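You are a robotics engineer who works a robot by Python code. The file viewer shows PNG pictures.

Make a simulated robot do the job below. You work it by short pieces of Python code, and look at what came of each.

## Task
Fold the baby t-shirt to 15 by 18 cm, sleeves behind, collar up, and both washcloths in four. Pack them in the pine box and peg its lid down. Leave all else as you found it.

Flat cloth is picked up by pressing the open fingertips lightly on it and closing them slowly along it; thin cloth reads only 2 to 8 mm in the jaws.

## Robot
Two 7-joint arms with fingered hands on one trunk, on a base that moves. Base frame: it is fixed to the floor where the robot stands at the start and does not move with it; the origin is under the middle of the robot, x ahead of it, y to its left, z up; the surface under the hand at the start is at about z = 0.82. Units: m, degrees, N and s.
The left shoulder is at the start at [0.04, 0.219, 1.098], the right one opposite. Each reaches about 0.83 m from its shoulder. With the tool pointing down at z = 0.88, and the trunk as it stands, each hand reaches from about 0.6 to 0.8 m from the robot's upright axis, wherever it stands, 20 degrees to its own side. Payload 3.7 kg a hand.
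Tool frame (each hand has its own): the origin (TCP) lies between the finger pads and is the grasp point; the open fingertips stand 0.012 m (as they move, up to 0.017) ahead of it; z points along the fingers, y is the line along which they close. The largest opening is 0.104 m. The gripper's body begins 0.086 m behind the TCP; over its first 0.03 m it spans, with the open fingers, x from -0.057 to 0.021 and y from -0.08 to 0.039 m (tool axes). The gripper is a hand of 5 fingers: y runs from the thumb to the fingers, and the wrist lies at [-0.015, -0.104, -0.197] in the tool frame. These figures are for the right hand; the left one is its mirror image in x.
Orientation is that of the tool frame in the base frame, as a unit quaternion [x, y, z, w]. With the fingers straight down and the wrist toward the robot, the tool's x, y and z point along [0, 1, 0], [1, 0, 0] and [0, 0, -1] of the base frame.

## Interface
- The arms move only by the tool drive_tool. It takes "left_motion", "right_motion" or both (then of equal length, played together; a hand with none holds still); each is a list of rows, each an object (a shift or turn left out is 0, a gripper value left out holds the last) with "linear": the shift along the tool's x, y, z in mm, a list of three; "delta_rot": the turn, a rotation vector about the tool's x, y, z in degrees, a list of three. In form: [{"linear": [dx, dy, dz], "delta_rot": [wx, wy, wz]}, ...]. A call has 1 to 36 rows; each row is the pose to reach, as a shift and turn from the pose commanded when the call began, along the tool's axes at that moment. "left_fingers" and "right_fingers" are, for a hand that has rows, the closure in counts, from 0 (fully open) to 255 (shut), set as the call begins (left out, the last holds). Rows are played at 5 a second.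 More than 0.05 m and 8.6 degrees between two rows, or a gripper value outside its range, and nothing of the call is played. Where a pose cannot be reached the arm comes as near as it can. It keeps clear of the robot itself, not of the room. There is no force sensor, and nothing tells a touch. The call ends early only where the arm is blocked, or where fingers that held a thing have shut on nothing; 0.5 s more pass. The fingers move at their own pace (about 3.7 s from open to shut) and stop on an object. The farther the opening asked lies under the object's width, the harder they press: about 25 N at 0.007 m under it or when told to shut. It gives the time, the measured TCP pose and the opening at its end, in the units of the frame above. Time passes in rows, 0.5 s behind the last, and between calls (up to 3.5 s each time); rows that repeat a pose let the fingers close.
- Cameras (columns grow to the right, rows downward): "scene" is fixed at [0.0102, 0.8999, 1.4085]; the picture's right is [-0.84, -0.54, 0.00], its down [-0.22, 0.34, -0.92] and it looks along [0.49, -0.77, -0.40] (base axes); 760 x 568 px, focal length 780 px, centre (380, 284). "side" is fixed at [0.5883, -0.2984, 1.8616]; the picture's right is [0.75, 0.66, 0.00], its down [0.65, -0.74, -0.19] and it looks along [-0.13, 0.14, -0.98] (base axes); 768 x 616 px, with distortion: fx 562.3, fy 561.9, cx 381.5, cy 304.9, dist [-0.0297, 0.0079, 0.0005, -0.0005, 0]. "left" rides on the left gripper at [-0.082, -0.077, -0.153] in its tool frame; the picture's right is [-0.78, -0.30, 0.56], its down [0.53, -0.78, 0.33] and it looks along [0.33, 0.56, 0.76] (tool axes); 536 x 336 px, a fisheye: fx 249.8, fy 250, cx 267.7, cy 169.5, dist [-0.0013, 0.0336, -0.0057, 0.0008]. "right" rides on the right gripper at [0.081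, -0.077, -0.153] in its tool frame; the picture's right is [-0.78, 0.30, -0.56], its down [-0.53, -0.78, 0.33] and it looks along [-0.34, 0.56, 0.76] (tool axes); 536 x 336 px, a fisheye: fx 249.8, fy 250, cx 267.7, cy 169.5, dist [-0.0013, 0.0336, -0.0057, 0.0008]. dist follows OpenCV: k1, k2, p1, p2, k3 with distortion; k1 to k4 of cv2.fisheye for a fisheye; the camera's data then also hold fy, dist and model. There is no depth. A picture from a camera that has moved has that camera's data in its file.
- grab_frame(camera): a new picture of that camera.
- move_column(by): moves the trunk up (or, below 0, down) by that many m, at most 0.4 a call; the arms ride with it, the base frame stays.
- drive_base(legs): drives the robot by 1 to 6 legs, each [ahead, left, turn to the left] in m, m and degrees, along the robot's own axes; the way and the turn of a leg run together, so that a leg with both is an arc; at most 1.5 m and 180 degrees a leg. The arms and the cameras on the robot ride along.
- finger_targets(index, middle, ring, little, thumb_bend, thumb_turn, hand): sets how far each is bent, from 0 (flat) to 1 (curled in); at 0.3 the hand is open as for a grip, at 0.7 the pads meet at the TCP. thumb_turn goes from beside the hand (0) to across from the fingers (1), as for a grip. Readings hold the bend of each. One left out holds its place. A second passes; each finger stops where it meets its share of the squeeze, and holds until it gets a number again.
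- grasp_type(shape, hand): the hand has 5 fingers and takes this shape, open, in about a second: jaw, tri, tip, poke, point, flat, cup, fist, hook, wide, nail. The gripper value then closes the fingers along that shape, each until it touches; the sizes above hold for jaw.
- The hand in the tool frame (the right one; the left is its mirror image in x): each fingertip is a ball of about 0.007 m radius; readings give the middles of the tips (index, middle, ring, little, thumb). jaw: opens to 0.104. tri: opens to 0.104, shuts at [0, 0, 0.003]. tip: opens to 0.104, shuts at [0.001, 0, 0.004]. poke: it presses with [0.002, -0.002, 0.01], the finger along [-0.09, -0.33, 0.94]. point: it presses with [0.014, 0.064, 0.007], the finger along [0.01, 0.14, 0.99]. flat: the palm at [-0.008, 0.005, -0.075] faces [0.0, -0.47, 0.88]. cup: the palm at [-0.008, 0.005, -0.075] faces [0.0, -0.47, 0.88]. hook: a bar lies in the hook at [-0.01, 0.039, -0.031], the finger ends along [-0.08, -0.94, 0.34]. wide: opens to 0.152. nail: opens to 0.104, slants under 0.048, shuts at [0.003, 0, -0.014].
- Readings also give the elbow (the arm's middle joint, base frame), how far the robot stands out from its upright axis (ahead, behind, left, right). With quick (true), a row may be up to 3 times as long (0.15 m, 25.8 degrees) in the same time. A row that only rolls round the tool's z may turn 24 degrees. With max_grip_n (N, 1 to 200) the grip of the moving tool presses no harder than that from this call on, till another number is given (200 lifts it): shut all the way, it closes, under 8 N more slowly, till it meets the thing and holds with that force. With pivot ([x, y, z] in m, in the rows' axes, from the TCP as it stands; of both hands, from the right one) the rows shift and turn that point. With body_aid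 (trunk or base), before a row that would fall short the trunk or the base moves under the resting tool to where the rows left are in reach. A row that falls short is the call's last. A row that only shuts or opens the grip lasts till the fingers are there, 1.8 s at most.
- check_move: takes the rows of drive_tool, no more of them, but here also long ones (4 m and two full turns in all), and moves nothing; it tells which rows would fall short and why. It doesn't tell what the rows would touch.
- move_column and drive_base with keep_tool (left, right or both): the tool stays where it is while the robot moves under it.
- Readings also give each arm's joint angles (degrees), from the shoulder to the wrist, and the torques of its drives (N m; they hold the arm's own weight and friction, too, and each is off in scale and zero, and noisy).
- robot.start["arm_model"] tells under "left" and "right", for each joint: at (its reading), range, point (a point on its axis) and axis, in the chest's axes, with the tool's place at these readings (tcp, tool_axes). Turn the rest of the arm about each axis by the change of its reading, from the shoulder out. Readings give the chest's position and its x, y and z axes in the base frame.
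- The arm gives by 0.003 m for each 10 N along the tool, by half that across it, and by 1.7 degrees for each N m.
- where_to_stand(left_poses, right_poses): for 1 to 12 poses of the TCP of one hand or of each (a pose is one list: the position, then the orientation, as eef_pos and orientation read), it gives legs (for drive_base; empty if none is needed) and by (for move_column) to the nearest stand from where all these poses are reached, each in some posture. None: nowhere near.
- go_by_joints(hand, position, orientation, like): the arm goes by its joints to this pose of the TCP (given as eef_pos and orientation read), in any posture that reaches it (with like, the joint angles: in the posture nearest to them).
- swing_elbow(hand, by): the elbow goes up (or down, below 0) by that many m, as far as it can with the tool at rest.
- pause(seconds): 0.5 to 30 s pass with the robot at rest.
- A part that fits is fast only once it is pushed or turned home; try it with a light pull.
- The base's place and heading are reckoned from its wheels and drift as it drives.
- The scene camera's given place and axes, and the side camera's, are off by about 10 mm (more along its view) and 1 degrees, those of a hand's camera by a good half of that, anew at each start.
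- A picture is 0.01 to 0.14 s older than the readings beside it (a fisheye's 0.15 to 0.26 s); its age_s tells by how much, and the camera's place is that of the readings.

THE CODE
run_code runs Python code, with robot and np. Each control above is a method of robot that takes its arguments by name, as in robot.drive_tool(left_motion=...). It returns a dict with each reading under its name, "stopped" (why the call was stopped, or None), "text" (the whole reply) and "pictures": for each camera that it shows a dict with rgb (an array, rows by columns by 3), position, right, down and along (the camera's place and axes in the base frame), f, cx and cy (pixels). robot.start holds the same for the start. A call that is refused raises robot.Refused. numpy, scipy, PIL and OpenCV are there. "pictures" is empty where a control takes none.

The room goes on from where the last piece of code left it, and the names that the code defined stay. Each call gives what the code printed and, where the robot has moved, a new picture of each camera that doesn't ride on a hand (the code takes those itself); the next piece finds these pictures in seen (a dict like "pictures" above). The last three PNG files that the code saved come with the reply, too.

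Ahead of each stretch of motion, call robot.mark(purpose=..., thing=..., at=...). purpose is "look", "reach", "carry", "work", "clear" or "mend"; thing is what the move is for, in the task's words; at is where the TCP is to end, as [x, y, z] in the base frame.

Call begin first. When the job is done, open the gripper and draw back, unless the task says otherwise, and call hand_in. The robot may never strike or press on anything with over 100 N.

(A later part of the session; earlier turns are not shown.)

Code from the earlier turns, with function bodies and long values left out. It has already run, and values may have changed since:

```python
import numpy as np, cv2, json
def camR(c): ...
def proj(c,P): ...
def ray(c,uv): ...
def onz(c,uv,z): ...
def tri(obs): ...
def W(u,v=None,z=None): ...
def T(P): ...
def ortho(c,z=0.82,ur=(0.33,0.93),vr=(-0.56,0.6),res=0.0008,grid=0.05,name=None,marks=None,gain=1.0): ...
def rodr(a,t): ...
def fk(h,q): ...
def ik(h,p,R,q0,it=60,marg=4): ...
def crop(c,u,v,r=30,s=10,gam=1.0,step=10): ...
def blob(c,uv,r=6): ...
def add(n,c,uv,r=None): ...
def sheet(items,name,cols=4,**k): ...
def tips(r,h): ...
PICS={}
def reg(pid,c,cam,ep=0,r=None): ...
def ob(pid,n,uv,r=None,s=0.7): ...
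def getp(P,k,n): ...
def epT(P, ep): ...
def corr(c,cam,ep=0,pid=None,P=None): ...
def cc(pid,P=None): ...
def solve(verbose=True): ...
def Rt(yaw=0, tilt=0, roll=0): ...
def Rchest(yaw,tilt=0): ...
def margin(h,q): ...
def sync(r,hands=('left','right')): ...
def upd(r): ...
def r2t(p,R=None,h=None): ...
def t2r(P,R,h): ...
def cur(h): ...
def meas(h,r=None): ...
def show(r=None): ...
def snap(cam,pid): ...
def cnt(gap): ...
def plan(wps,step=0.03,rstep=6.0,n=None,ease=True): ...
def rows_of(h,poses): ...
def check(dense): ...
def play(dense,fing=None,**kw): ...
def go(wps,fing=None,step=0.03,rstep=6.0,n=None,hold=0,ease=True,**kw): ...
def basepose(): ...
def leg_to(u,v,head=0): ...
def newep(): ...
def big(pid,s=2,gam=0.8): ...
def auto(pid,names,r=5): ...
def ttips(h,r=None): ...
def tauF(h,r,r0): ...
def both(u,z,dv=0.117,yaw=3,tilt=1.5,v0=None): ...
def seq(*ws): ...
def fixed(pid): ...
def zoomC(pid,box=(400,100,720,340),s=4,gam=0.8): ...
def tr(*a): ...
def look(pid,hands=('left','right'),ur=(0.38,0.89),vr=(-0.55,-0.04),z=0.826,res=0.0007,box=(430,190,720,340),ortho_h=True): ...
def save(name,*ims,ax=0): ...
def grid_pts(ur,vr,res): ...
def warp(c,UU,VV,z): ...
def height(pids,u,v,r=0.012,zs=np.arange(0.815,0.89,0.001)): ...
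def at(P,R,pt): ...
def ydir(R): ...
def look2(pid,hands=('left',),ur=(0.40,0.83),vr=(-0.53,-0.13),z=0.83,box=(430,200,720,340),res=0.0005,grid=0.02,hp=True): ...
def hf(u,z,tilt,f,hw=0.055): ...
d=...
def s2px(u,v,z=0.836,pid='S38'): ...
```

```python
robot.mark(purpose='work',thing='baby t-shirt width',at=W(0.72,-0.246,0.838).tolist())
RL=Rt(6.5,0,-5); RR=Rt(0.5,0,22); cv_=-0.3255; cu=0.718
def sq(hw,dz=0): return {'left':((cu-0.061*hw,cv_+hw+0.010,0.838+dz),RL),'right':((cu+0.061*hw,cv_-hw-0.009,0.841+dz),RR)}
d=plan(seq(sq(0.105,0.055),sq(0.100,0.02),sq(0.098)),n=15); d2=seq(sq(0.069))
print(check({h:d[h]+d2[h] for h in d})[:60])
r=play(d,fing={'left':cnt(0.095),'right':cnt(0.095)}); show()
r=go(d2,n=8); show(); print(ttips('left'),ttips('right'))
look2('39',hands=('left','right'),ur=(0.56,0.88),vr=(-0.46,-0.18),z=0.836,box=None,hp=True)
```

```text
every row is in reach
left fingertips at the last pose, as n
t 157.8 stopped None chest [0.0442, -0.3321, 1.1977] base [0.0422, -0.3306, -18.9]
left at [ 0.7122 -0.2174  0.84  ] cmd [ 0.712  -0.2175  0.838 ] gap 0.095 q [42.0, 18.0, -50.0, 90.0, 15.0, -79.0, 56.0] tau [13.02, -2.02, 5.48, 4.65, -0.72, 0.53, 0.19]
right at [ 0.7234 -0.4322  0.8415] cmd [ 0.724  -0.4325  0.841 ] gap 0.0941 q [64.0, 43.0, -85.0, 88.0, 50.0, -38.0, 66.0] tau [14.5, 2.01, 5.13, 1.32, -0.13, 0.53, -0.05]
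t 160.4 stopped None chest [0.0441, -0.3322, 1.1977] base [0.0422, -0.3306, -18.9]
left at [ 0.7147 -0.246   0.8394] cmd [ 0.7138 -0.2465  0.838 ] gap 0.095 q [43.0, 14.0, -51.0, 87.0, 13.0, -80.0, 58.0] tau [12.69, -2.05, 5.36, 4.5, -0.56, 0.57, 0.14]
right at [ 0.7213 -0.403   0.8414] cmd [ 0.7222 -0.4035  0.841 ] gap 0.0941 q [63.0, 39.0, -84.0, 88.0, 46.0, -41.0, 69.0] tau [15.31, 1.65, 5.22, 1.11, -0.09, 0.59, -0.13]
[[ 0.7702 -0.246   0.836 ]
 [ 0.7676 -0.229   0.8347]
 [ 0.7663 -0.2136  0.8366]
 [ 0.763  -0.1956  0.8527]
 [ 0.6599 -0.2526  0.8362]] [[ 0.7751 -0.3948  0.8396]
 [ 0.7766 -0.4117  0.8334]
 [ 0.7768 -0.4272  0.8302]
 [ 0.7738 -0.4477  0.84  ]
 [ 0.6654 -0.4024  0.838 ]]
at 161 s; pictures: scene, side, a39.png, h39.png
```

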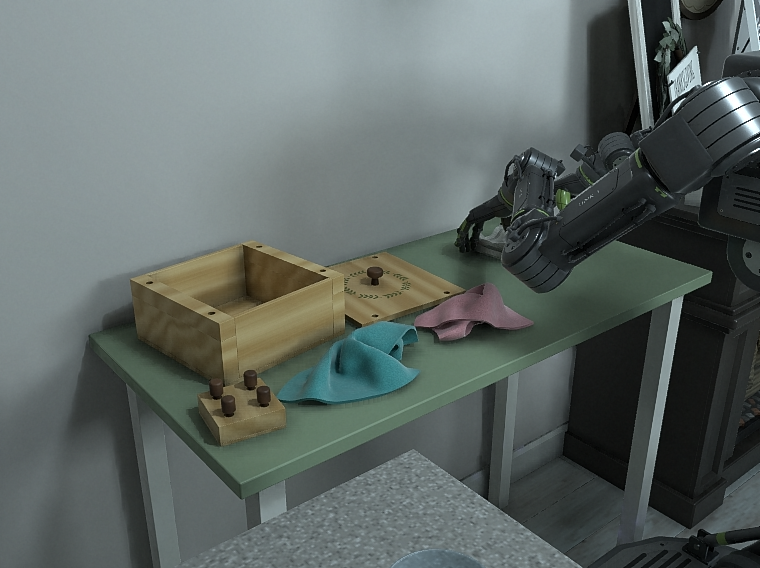

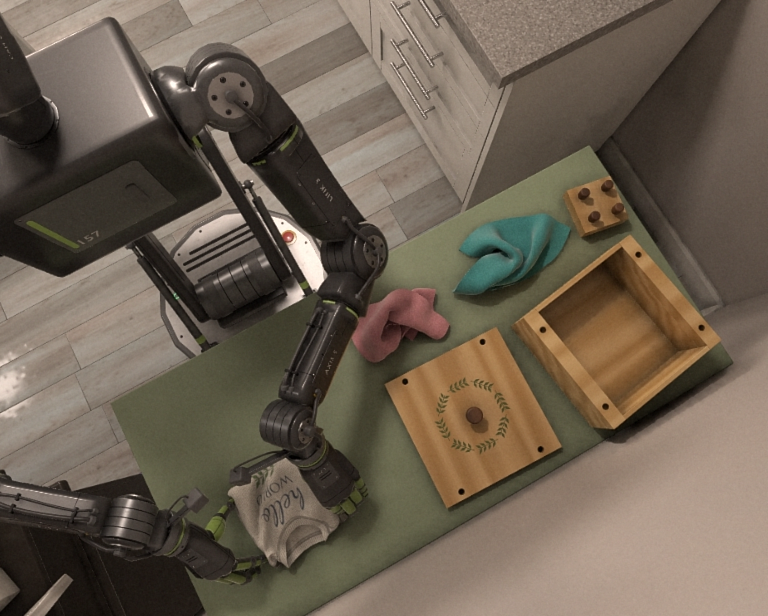

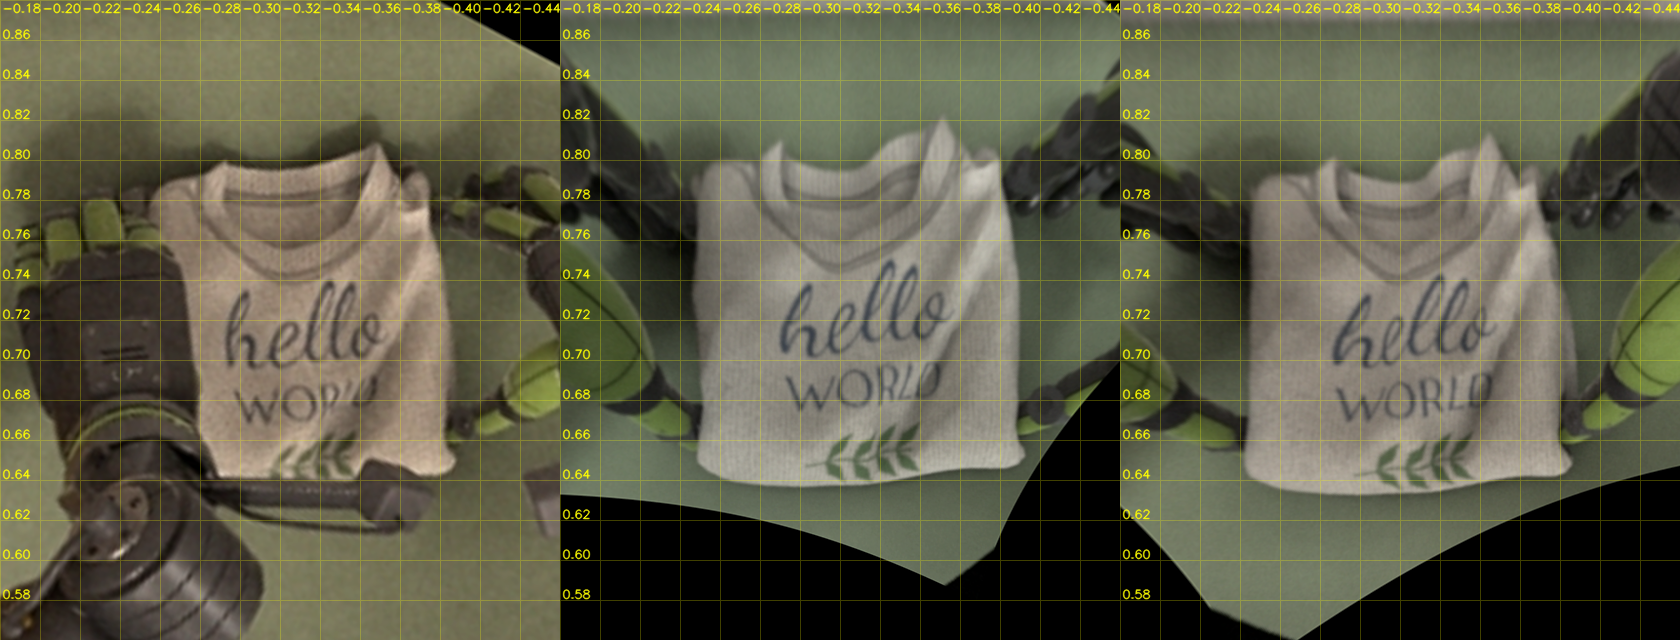

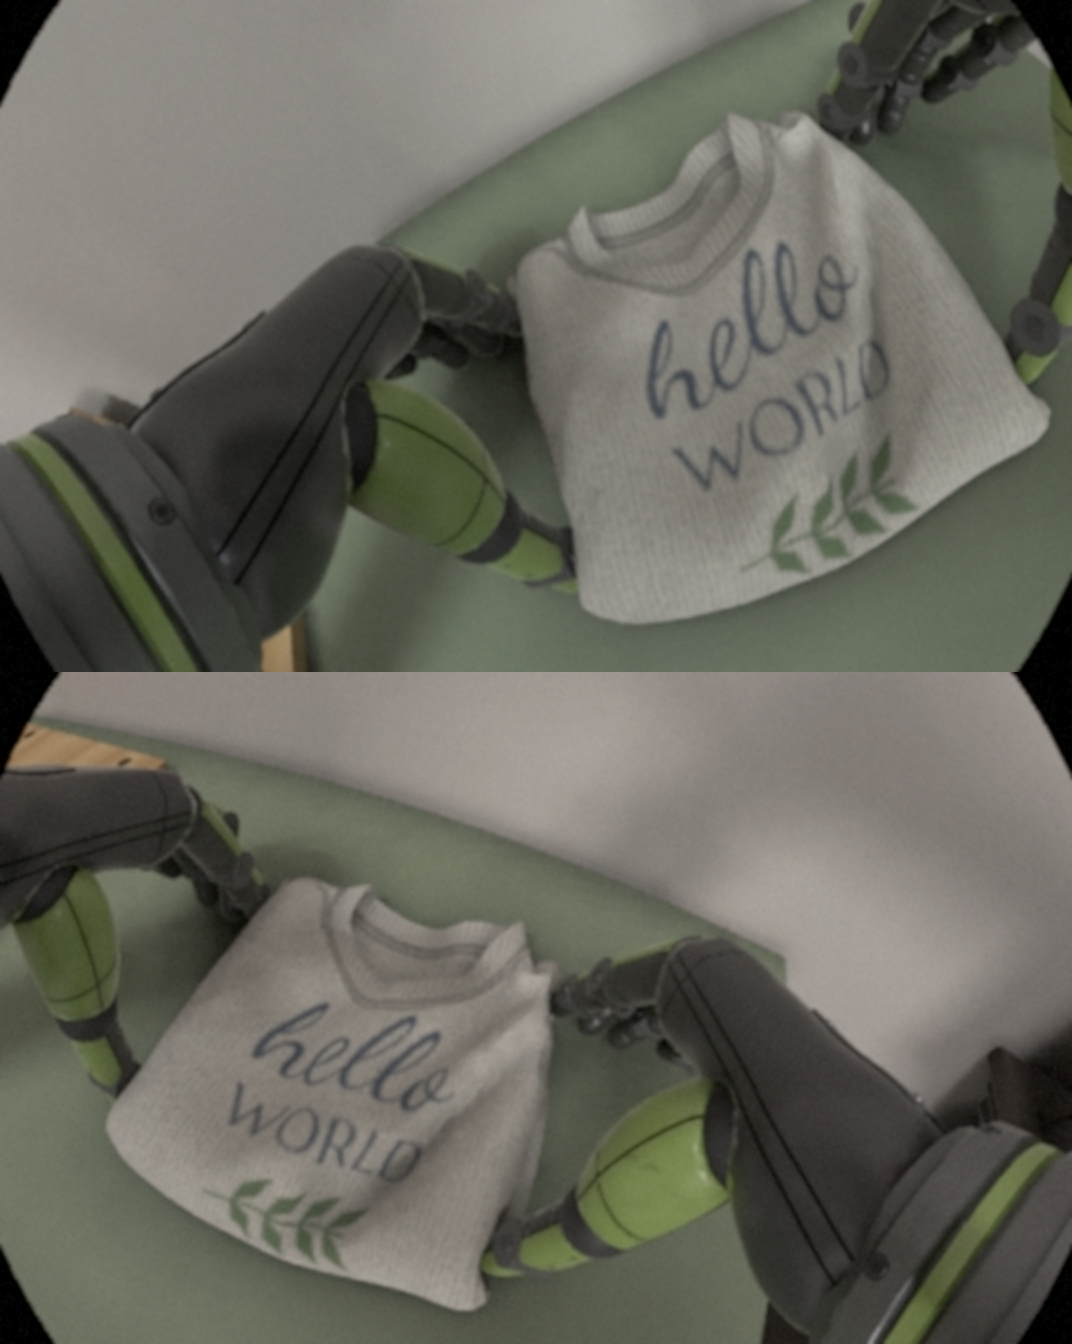

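```python
pl,_=cur('left'); pr,_=cur('right')
r=go({'left':[(pl+[-0.004,-0.0025,0],Rt(9.5,0,-5))],'right':[(pr+[-0.006,0.0035,0],Rt(-3.5,0,22))]},n=3)
robot.mark(purpose='clear',thing='baby t-shirt',at=W(0.62,-0.16,0.96).tolist())
d=plan({'left':[(pl+[0,0.018,0.004],Rt(7,0,-5)),(pl+[-0.01,0.03,0.06],Rt(0,0,-3)),((0.60,-0.16,0.97),Rt(-20))],'right':[(pr+[0,-0.018,0.004],Rt(0,0,22)),(pr+[-0.01,-0.03,0.06],Rt(5,0,15)),((0.58,-0.43,0.97),Rt(20))]},step=0.026); print(check(d)[:60])
r=play(d,fing={'left':cnt(0.06),'right':cnt(0.06)}); show(); print(r['left_elbow'],r['right_elbow'])
look2('40',hands=('left','right'),ur=(0.56,0.88),vr=(-0.46,-0.18),z=0.838,box=(440,200,620,290),hp=False)
```

```text
every row is in reach
left fingertips at the last pose, as n
t 166.3 stopped None chest [0.0433, -0.3313, 1.1967] base [0.0422, -0.3306, -18.9]
left at [ 0.5996 -0.1592  0.9711] cmd [ 0.6  -0.16  0.97] gap 0.0598 q [45.0, 38.0, -41.0, 125.0, 42.0, -92.0, 38.0] tau [11.14, 0.79, 6.07, 2.23, -0.41, 0.51, 0.16]
right at [ 0.5788 -0.43    0.9702] cmd [ 0.58 -0.43  0.97] gap 0.0591 q [81.0, 54.0, -87.0, 129.0, 51.0, -70.0, 61.0] tau [12.41, -0.34, 5.02, -0.32, -0.31, 0.29, -0.09]
[0.3931, -0.0229, 1.025] [0.1169, -0.8473, 1.1682]
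at 166 s; pictures: scene, side, a40.png, c40.png
```

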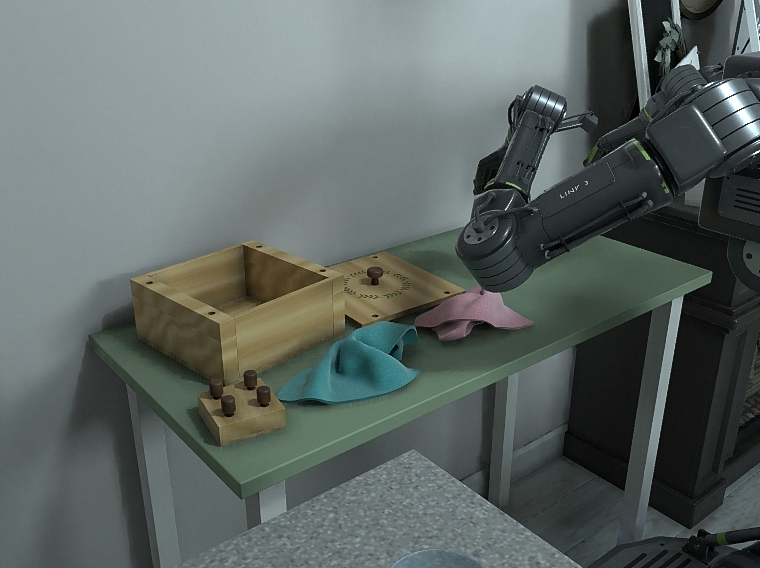

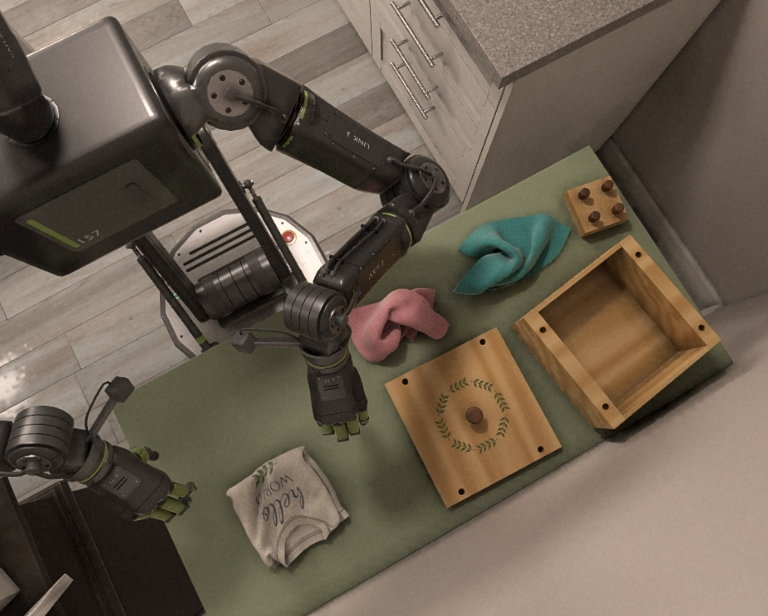

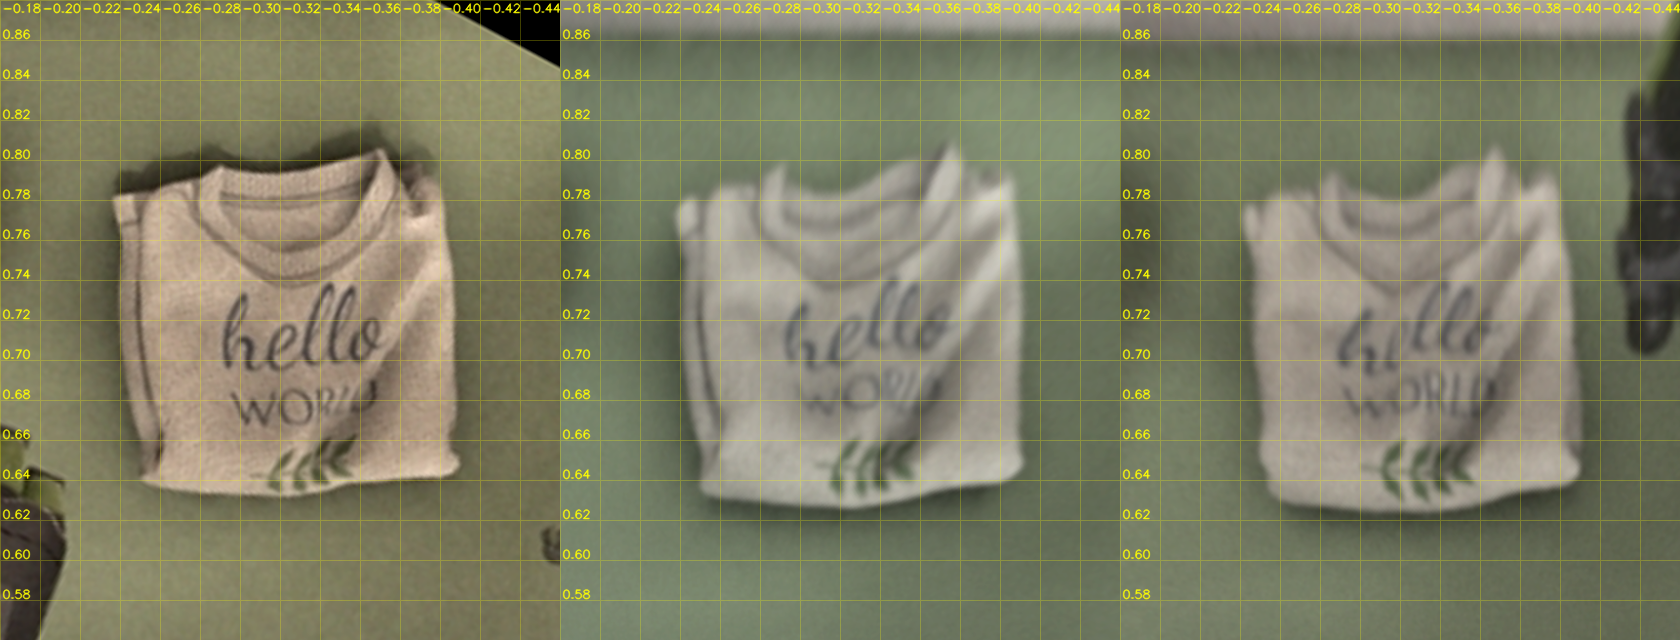

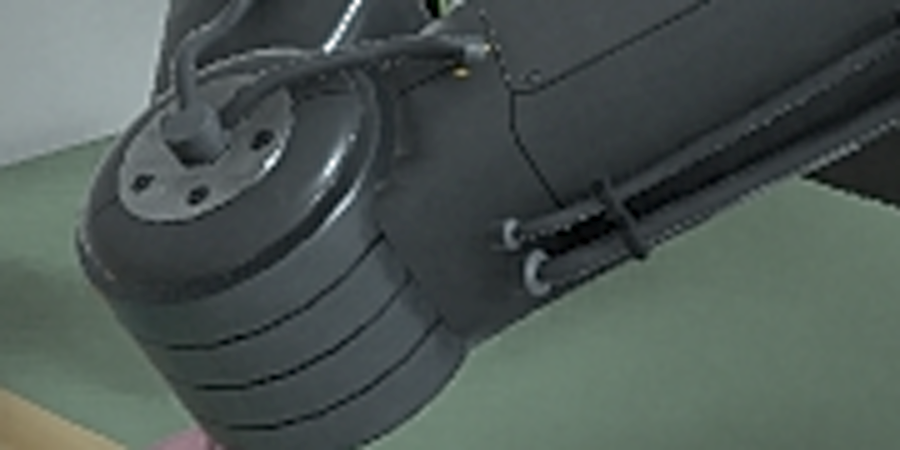

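```python
def zz(pid,u,v,r,s,gam=0.75): return crop(PICS[pid]['c'],u,v,r=r,s=s,gam=gam,step=20)
save('p1.png',np.hstack([zz('S40',398,325,65,6),zz('C3',475,315,65,6)]),np.hstack([zz('R0',185,290,65,6),zz('R1',195,290,65,6)]))
save('p2.png',np.hstack([zz('L2',490,160,65,6),zz('L0',490,70,65,6)]),np.hstack([zz('R23',245,95,65,6),zz('L12',470,290,65,6)]))
save('p3.png',np.hstack([zz('S40',513,255,80,5),zz('C3',350,365,80,5)]),np.hstack([zz('L2',385,215,80,5),zz('R1',100,170,80,5)]))
```

```text
at 166 s; pictures: p1.png, p2.png, p3.png
```

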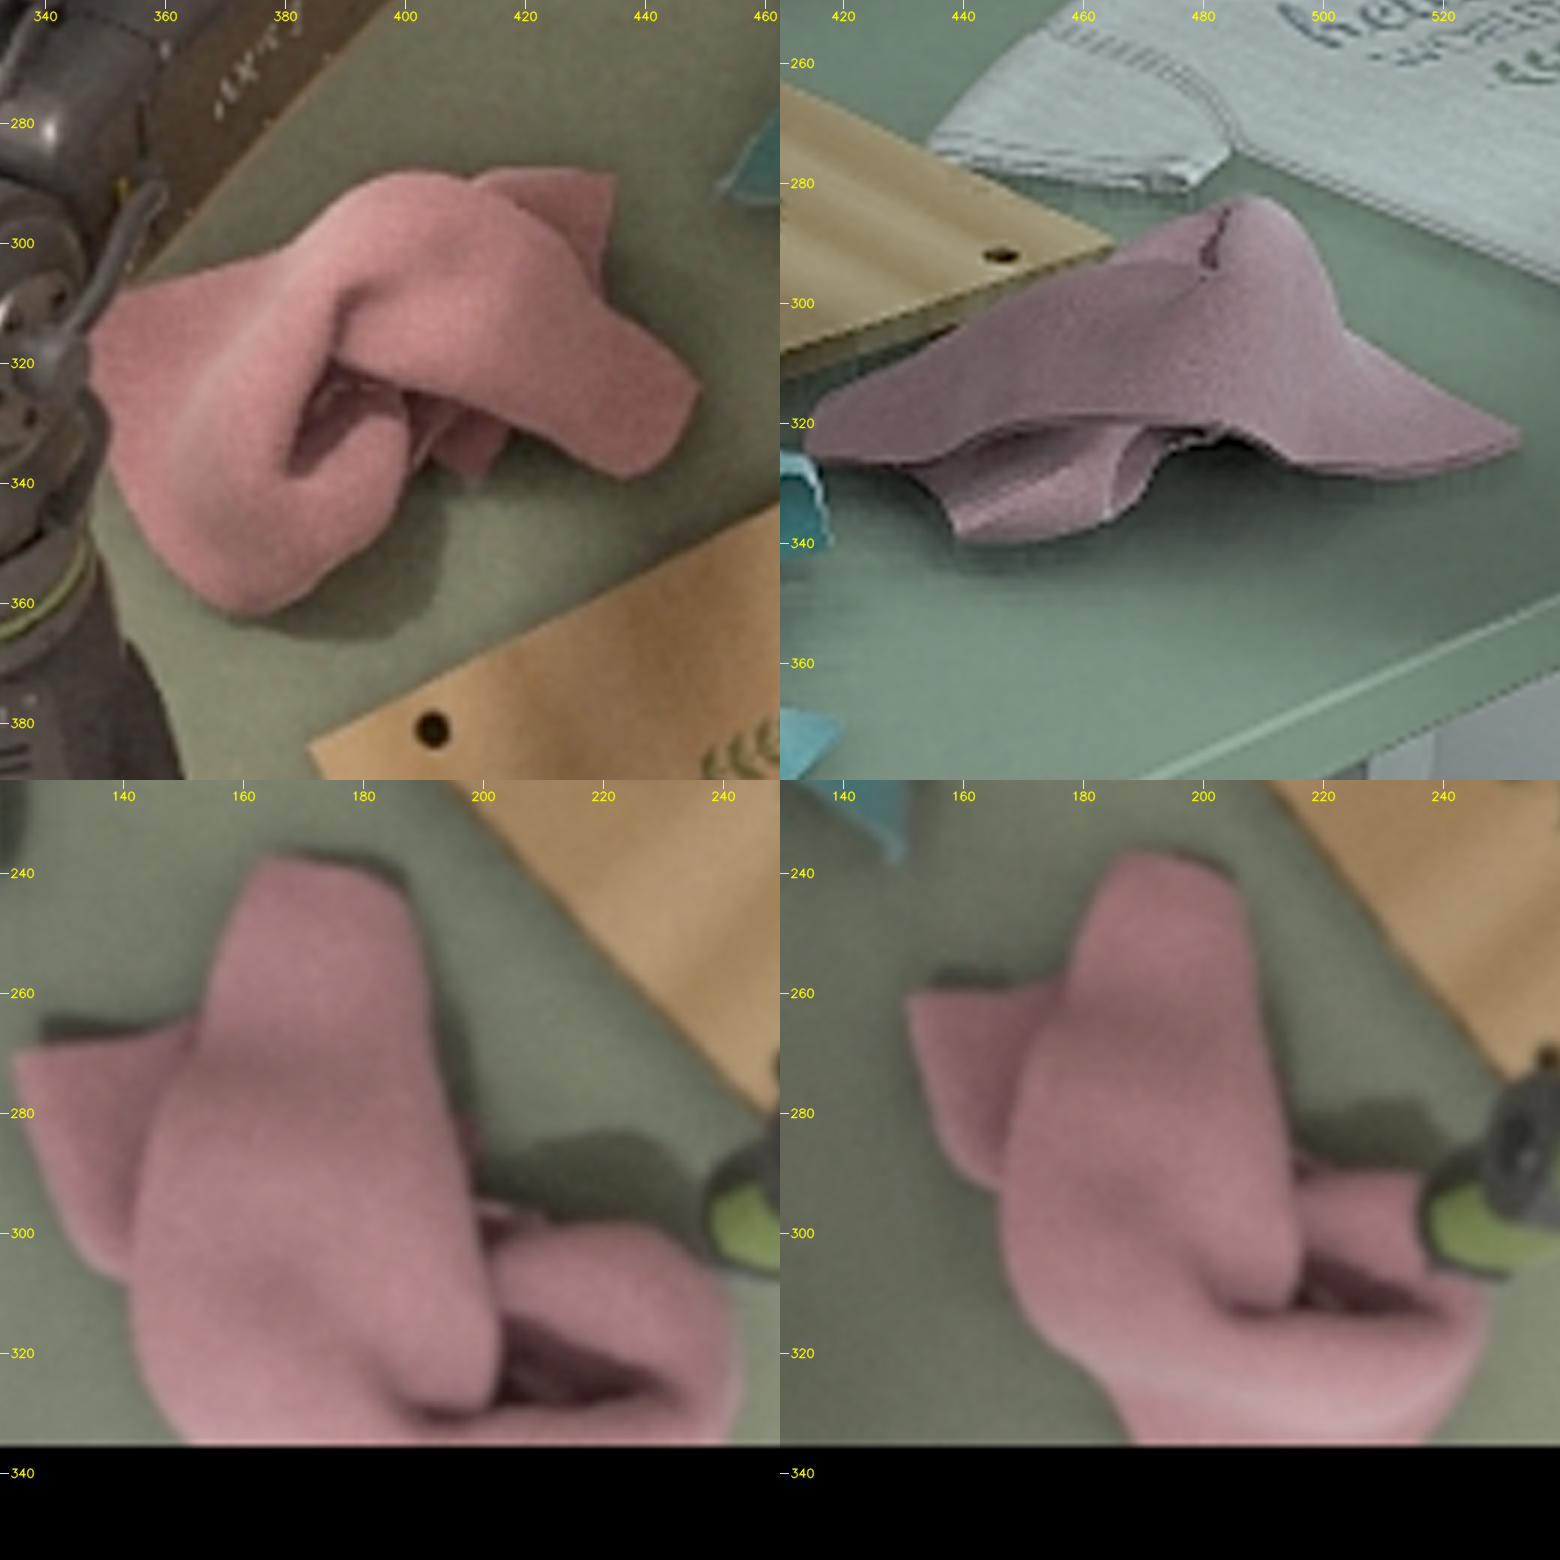

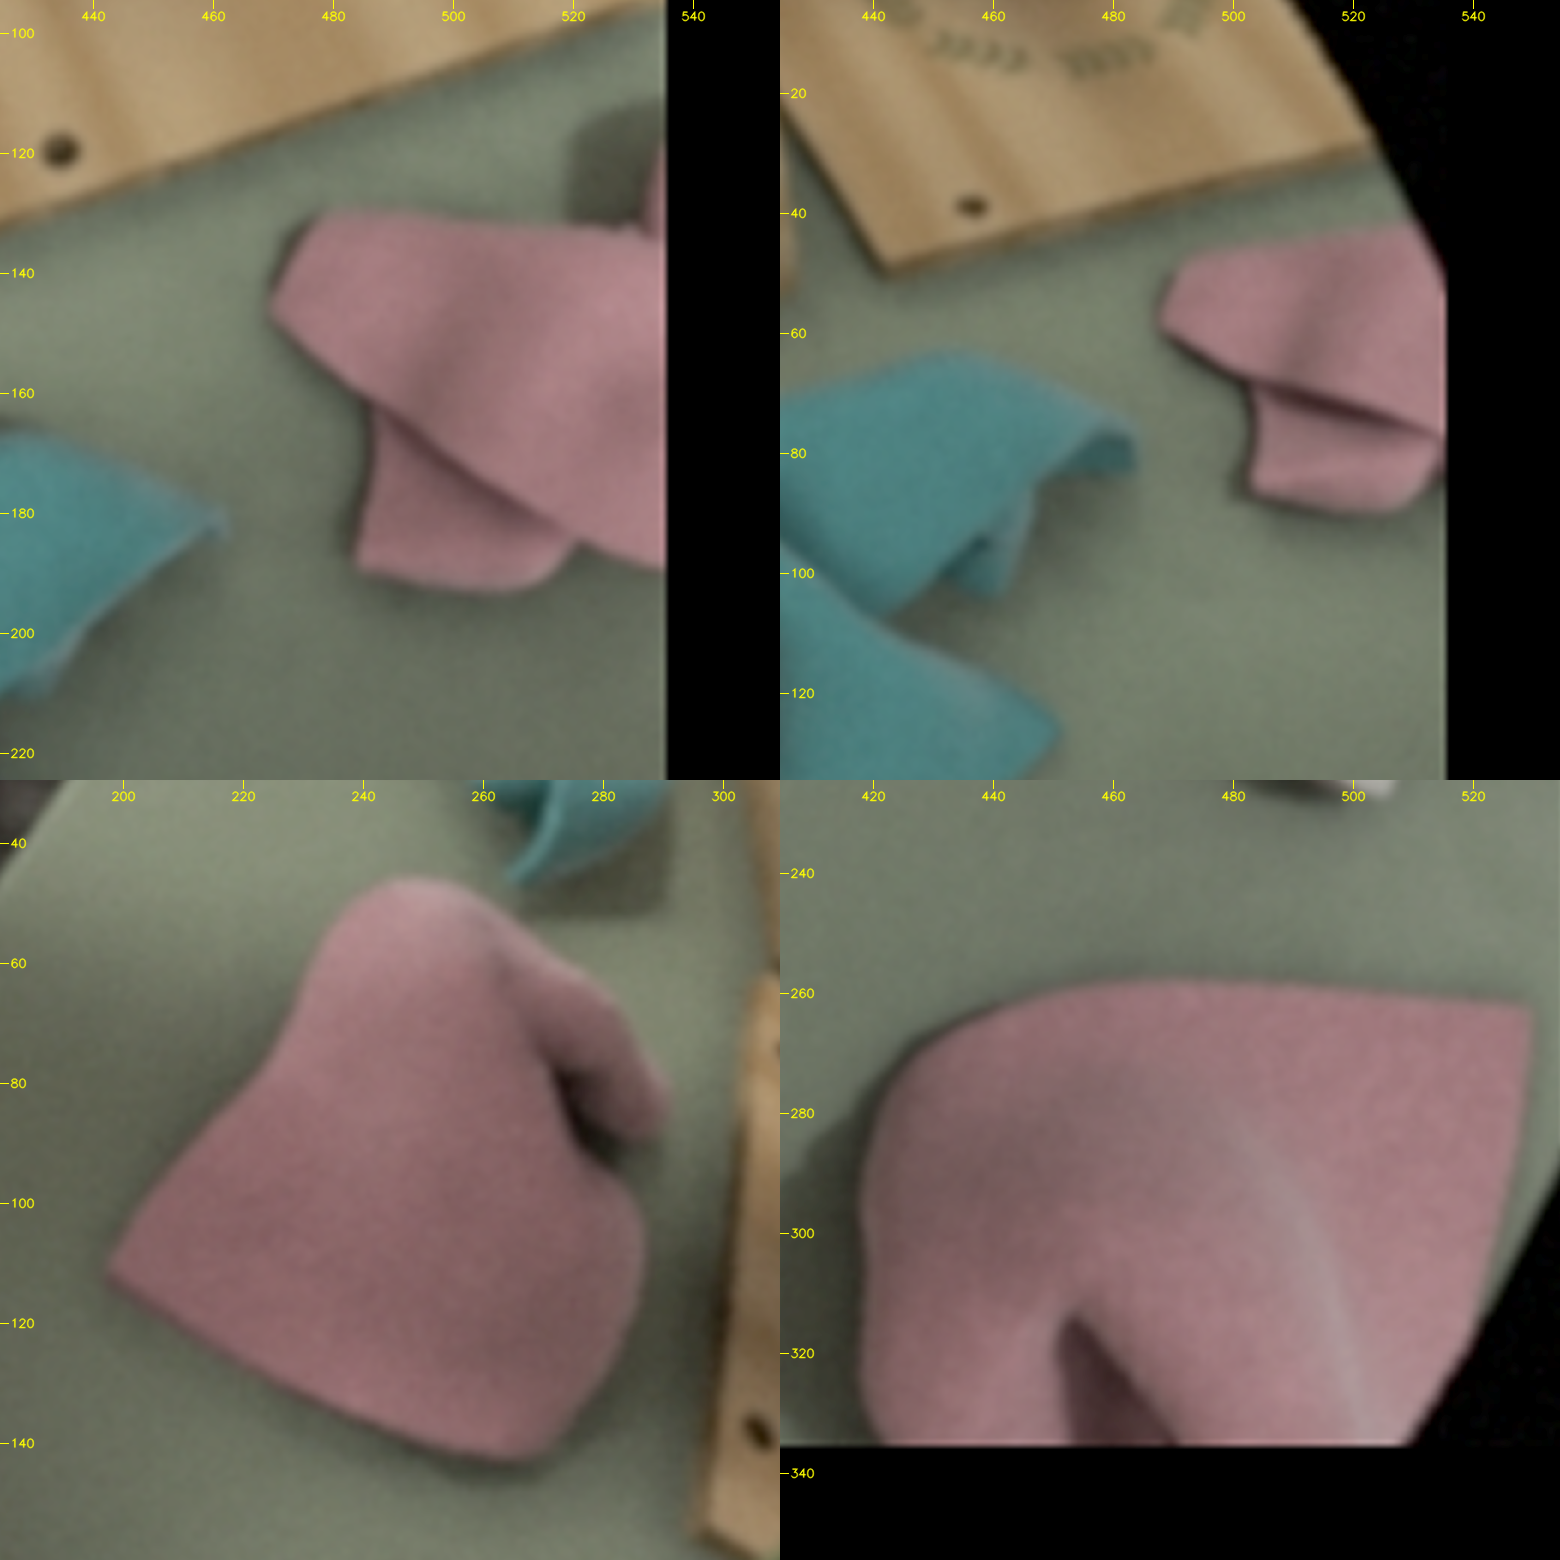

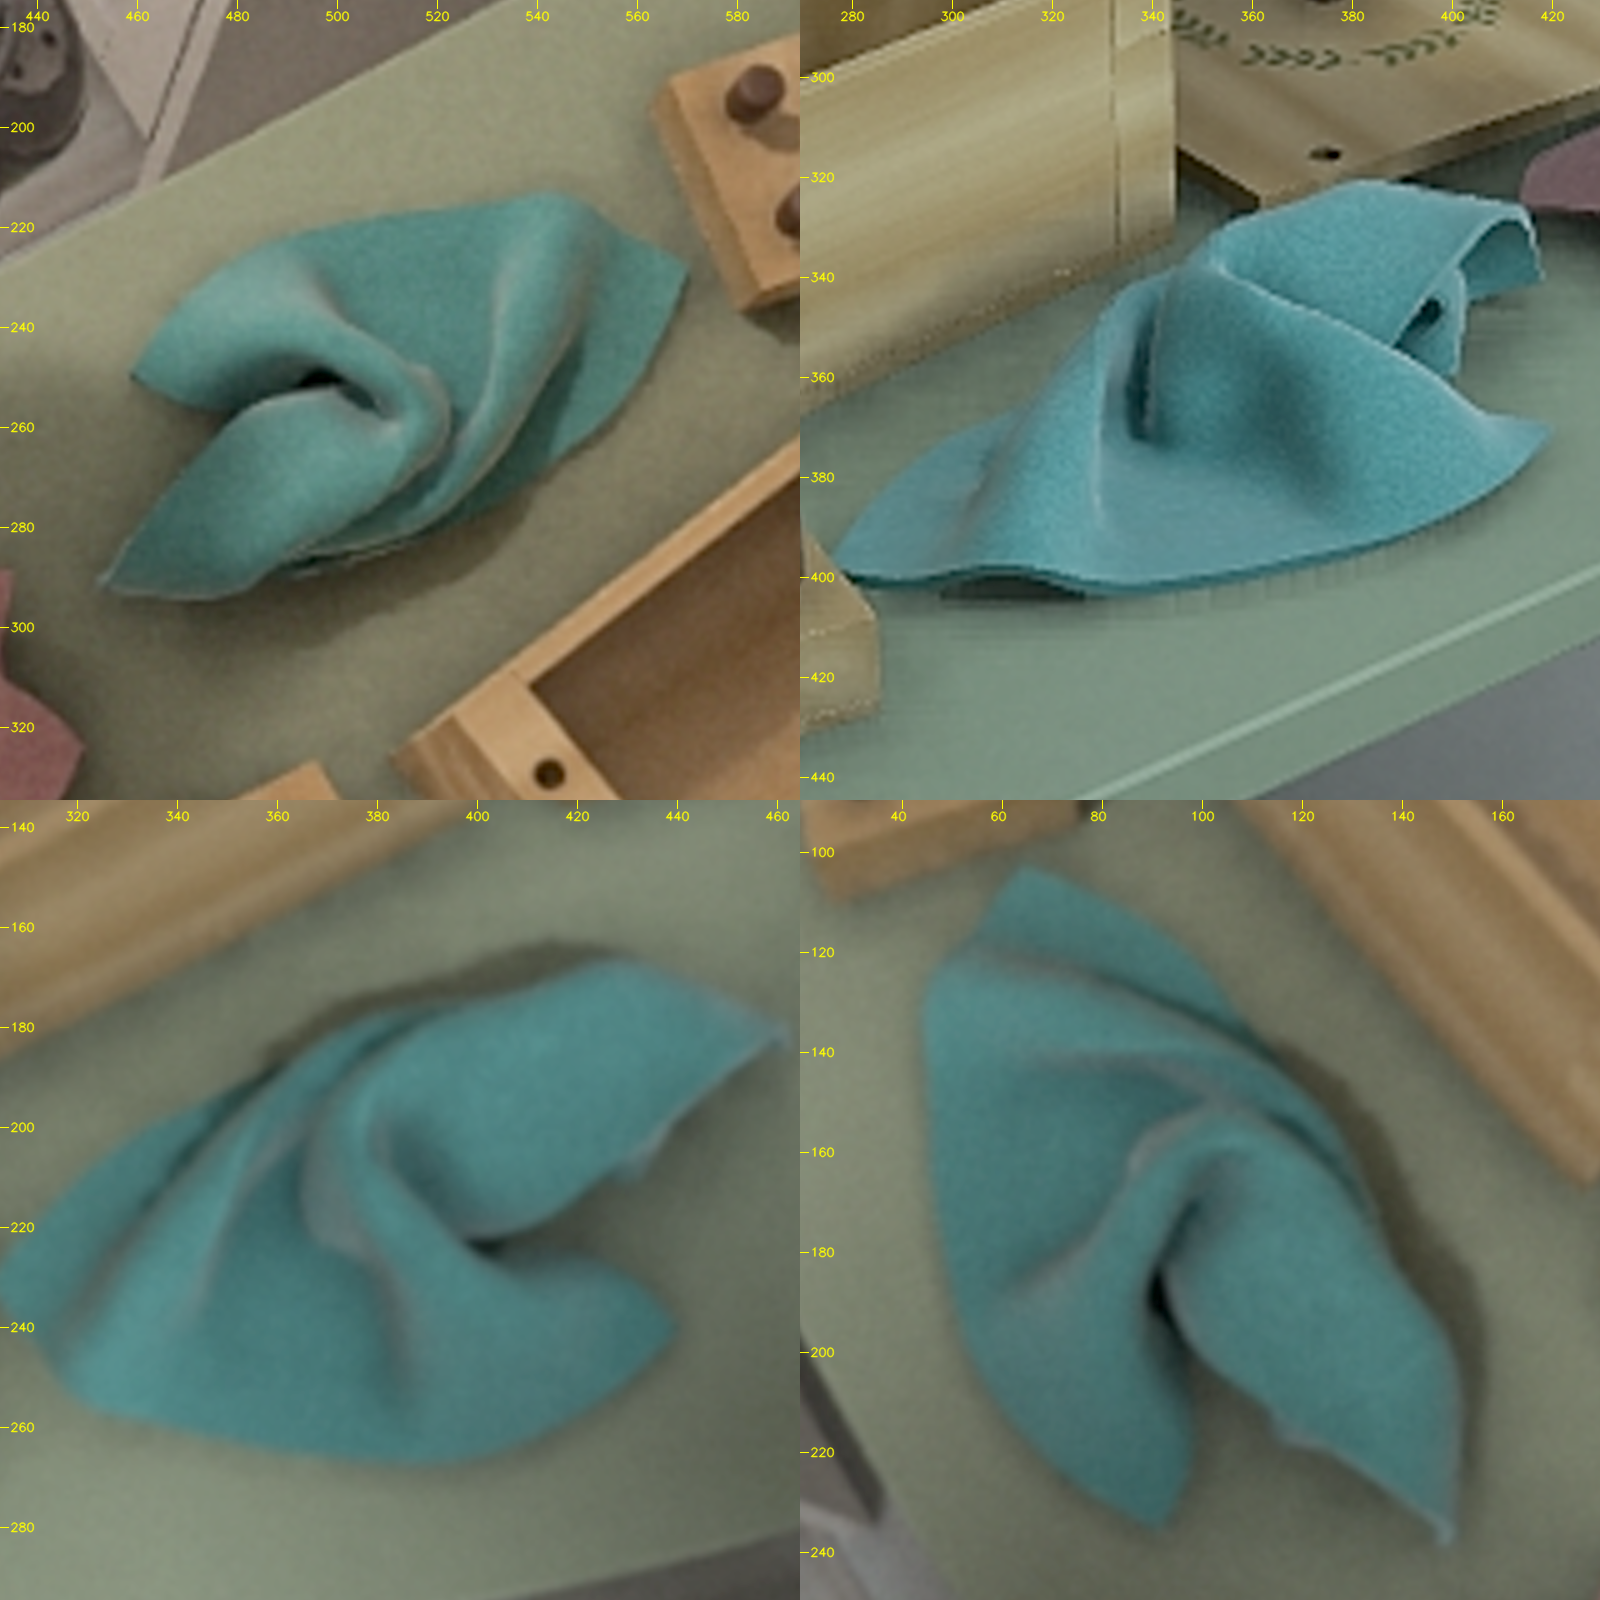

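```python
print('pink A'); A=tr(('S11',(342.5,313.5)),('C3',(533,322)),('L12',(529.7,262)),('R23',(197.5,111)))
print('pink B'); B=tr(('S40',(449.3,324)),('C3',(413.3,324)),('L2',(469,146)),('L0',(487.5,58.5)),('R0',(163,237.5)),('R1',(185,236.5)))
print('pink C'); C=tr(('S40',(435,288.5)),('C3',(439,338.5)),('L2',(484,189)),('L0',(503,87)),('R0',(121.5,270)),('R1',(150.5,260.5)))
print('teal L'); TA=tr(('S40',(570.3,228)),('L2',(303,233)),('R1',(64,103)),('L0',(345.5,128.5)))
print('teal R'); TB=tr(('S40',(458.5,250)),('C3',(420,369.5)),('L2',(440.5,240)),('R1',(92,235.5)),('L0',(451.5,127)))
def edge3(pa,pts,pb,poly):
    ca,cb=cc(pa),cc(pb); poly=np.array(poly,float); dense=np.vstack([np.linspace(poly[i],poly[i+1],30) for i in range(len(poly)-1)]); out=[]
    for uv in pts:
        zs=np.arange(0.82,0.875,0.0005); Ps=np.array([onz(ca,np.array(uv,float),z) for z in zs]); q=proj(cb,Ps)
        k=np.argmin(np.min(np.linalg.norm(q[:,None]-dense[None],axis=2),axis=1)); out.append(T(Ps[k]))
    return np.array(out)
E=edge3('S40',[(352,308.5),(365,305),(381,300),(390,291),(400,288),(412,290),(425,299),(433,309),(442,316)],'C3',[(533,322),(520,327.5),(508,329),(495,327),(485,322),(470,319),(455,319.5),(443,322.5),(432,326.5),(420,326.5),(413.3,324)])
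E=np.vstack([A,E,B]); print(E,np.linalg.norm(np.diff(E,axis=0),axis=1).sum())
E=edge3('S40',[(558,221),(548,214.5),(540,213),(525,215.5),(505,218.5),(490,222),(478,228),(467,238)],'C3',[(275,397),(288,400),(300,399),(312,398.5),(322,400),(332,402),(350,401),(372,397),(392,390),(408,381),(420,369.5)])
E=np.vstack([TA,E,TB]); print(E,np.linalg.norm(np.diff(E,axis=0),axis=1).sum())
save('a.png',ortho(cc('S11'),ur=(0.39,0.66),vr=(-0.14,0.52),res=0.0004,z=0.825,grid=0.02,gain=1.3))
```

```text
pink A
[ 0.4594 -0.0802  0.8256] [[-0.8, -0.5], [0.5, -0.1], [-0.8, 2.0], [0.7, 0.7]]
pink B
[0.5728 0.0858 0.827 ] [[0.1, -0.7], [0.2, 1.2], [0.2, 0.1], [0.2, -0.9], [-0.6, 0.2], [1.3, -0.6]]
pink C
[0.5041 0.0931 0.8325] [[-0.3, 0.6], [-0.4, -0.0], [-0.8, 0.4], [0.6, -0.5], [-0.6, 0.6], [-0.1, -0.2]]
teal L
[0.5226 0.3825 0.8211] [[-0.7, -0.2], [0.0, -1.1], [-0.4, 0.8], [-1.1, -0.1]]
teal R
[0.4597 0.1787 0.822 ] [[3.3, -0.9], [-4.0, 2.9], [-5.1, -0.1], [-1.6, -4.7], [16.5, -0.5]]
[[ 0.4594 -0.0802  0.8256]
 [ 0.4609 -0.0593  0.8245]
 [ 0.4667 -0.0348  0.8245]
 [ 0.4743 -0.0047  0.8335]
 [ 0.47    0.0167  0.8475]
 [ 0.4755  0.0344  0.8565]
 [ 0.4897  0.0514  0.859 ]
 [ 0.5143  0.0653  0.85  ]
 [ 0.5359  0.071   0.8365]
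 [ 0.5546  0.0801  0.83  ]
 [ 0.5728  0.0858  0.827 ]] 0.2441526160734181
[[0.5226 0.3825 0.8211]
 [0.5013 0.3671 0.828 ]
 [0.4819 0.3545 0.834 ]
 [0.4718 0.3431 0.833 ]
 [0.4609 0.3183 0.8255]
 [0.4473 0.2819 0.824 ]
 [0.4398 0.2525 0.8255]
 [0.4394 0.2257 0.827 ]
 [0.4465 0.1971 0.8275]
 [0.4597 0.1787 0.822 ]] 0.2433226005810937
at 166 s; pictures: a.png
```

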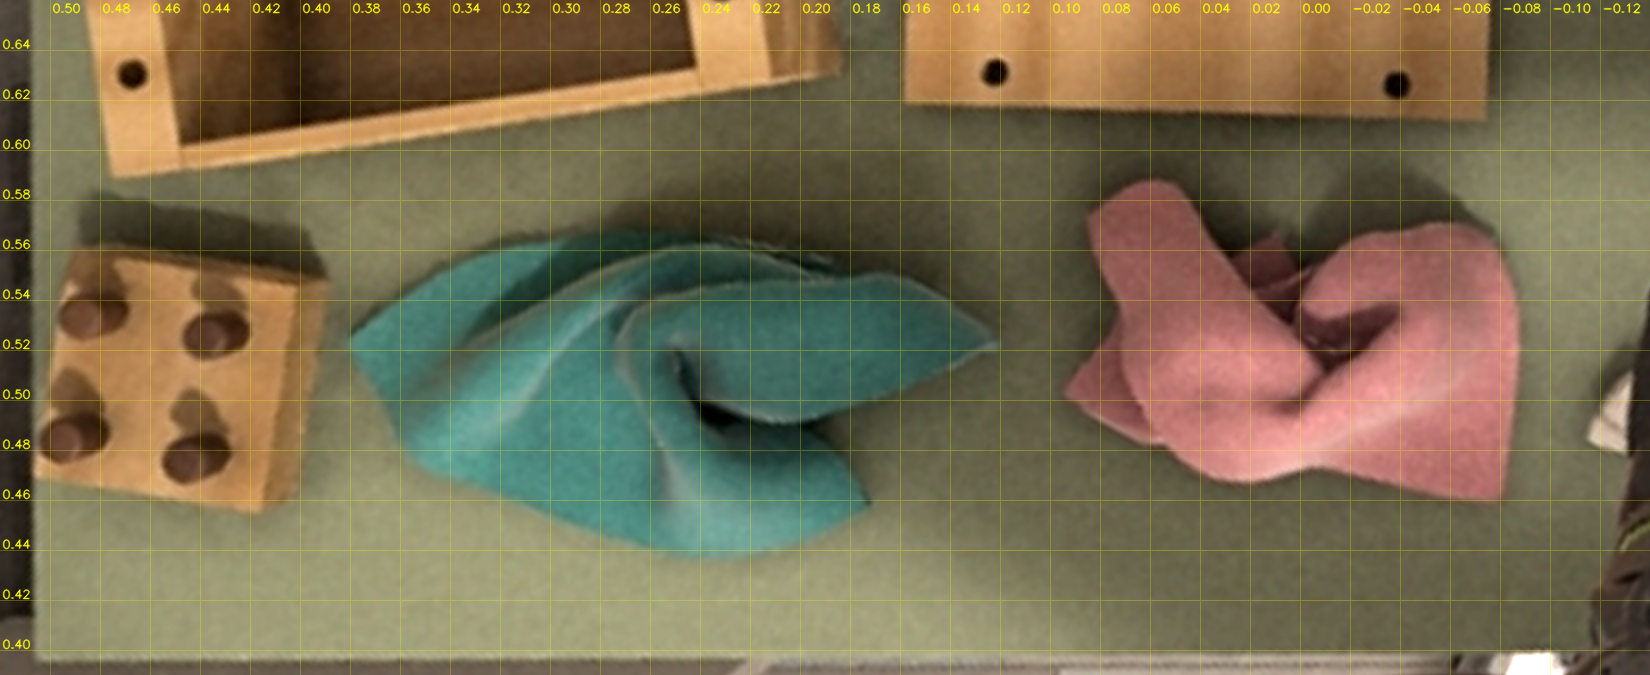

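```python
show()
```

```text
t 166.3 stopped None chest [0.0433, -0.3313, 1.1967] base [0.0422, -0.3306, -18.9]
left at [ 0.5996 -0.1592  0.9711] cmd [ 0.6  -0.16  0.97] gap 0.0598 q [45.0, 38.0, -41.0, 125.0, 42.0, -92.0, 38.0] tau [11.14, 0.79, 6.07, 2.23, -0.41, 0.51, 0.16]
right at [ 0.5788 -0.43    0.9702] cmd [ 0.58 -0.43  0.97] gap 0.0591 q [81.0, 54.0, -87.0, 129.0, 51.0, -70.0, 61.0] tau [12.41, -0.34, 5.02, -0.32, -0.31, 0.29, -0.09]
at 166 s; pictures: none, as the robot has not moved
```

```python
fixed('41')
save('a41.png',ortho(cc('S41'),z=0.825,res=0.0007,gain=1.2))
save('c41.png',big('C41'))
save('s41.png',big('S41'))
```

```text
at 166 s; pictures: a41.png, c41.png, s41.png
```

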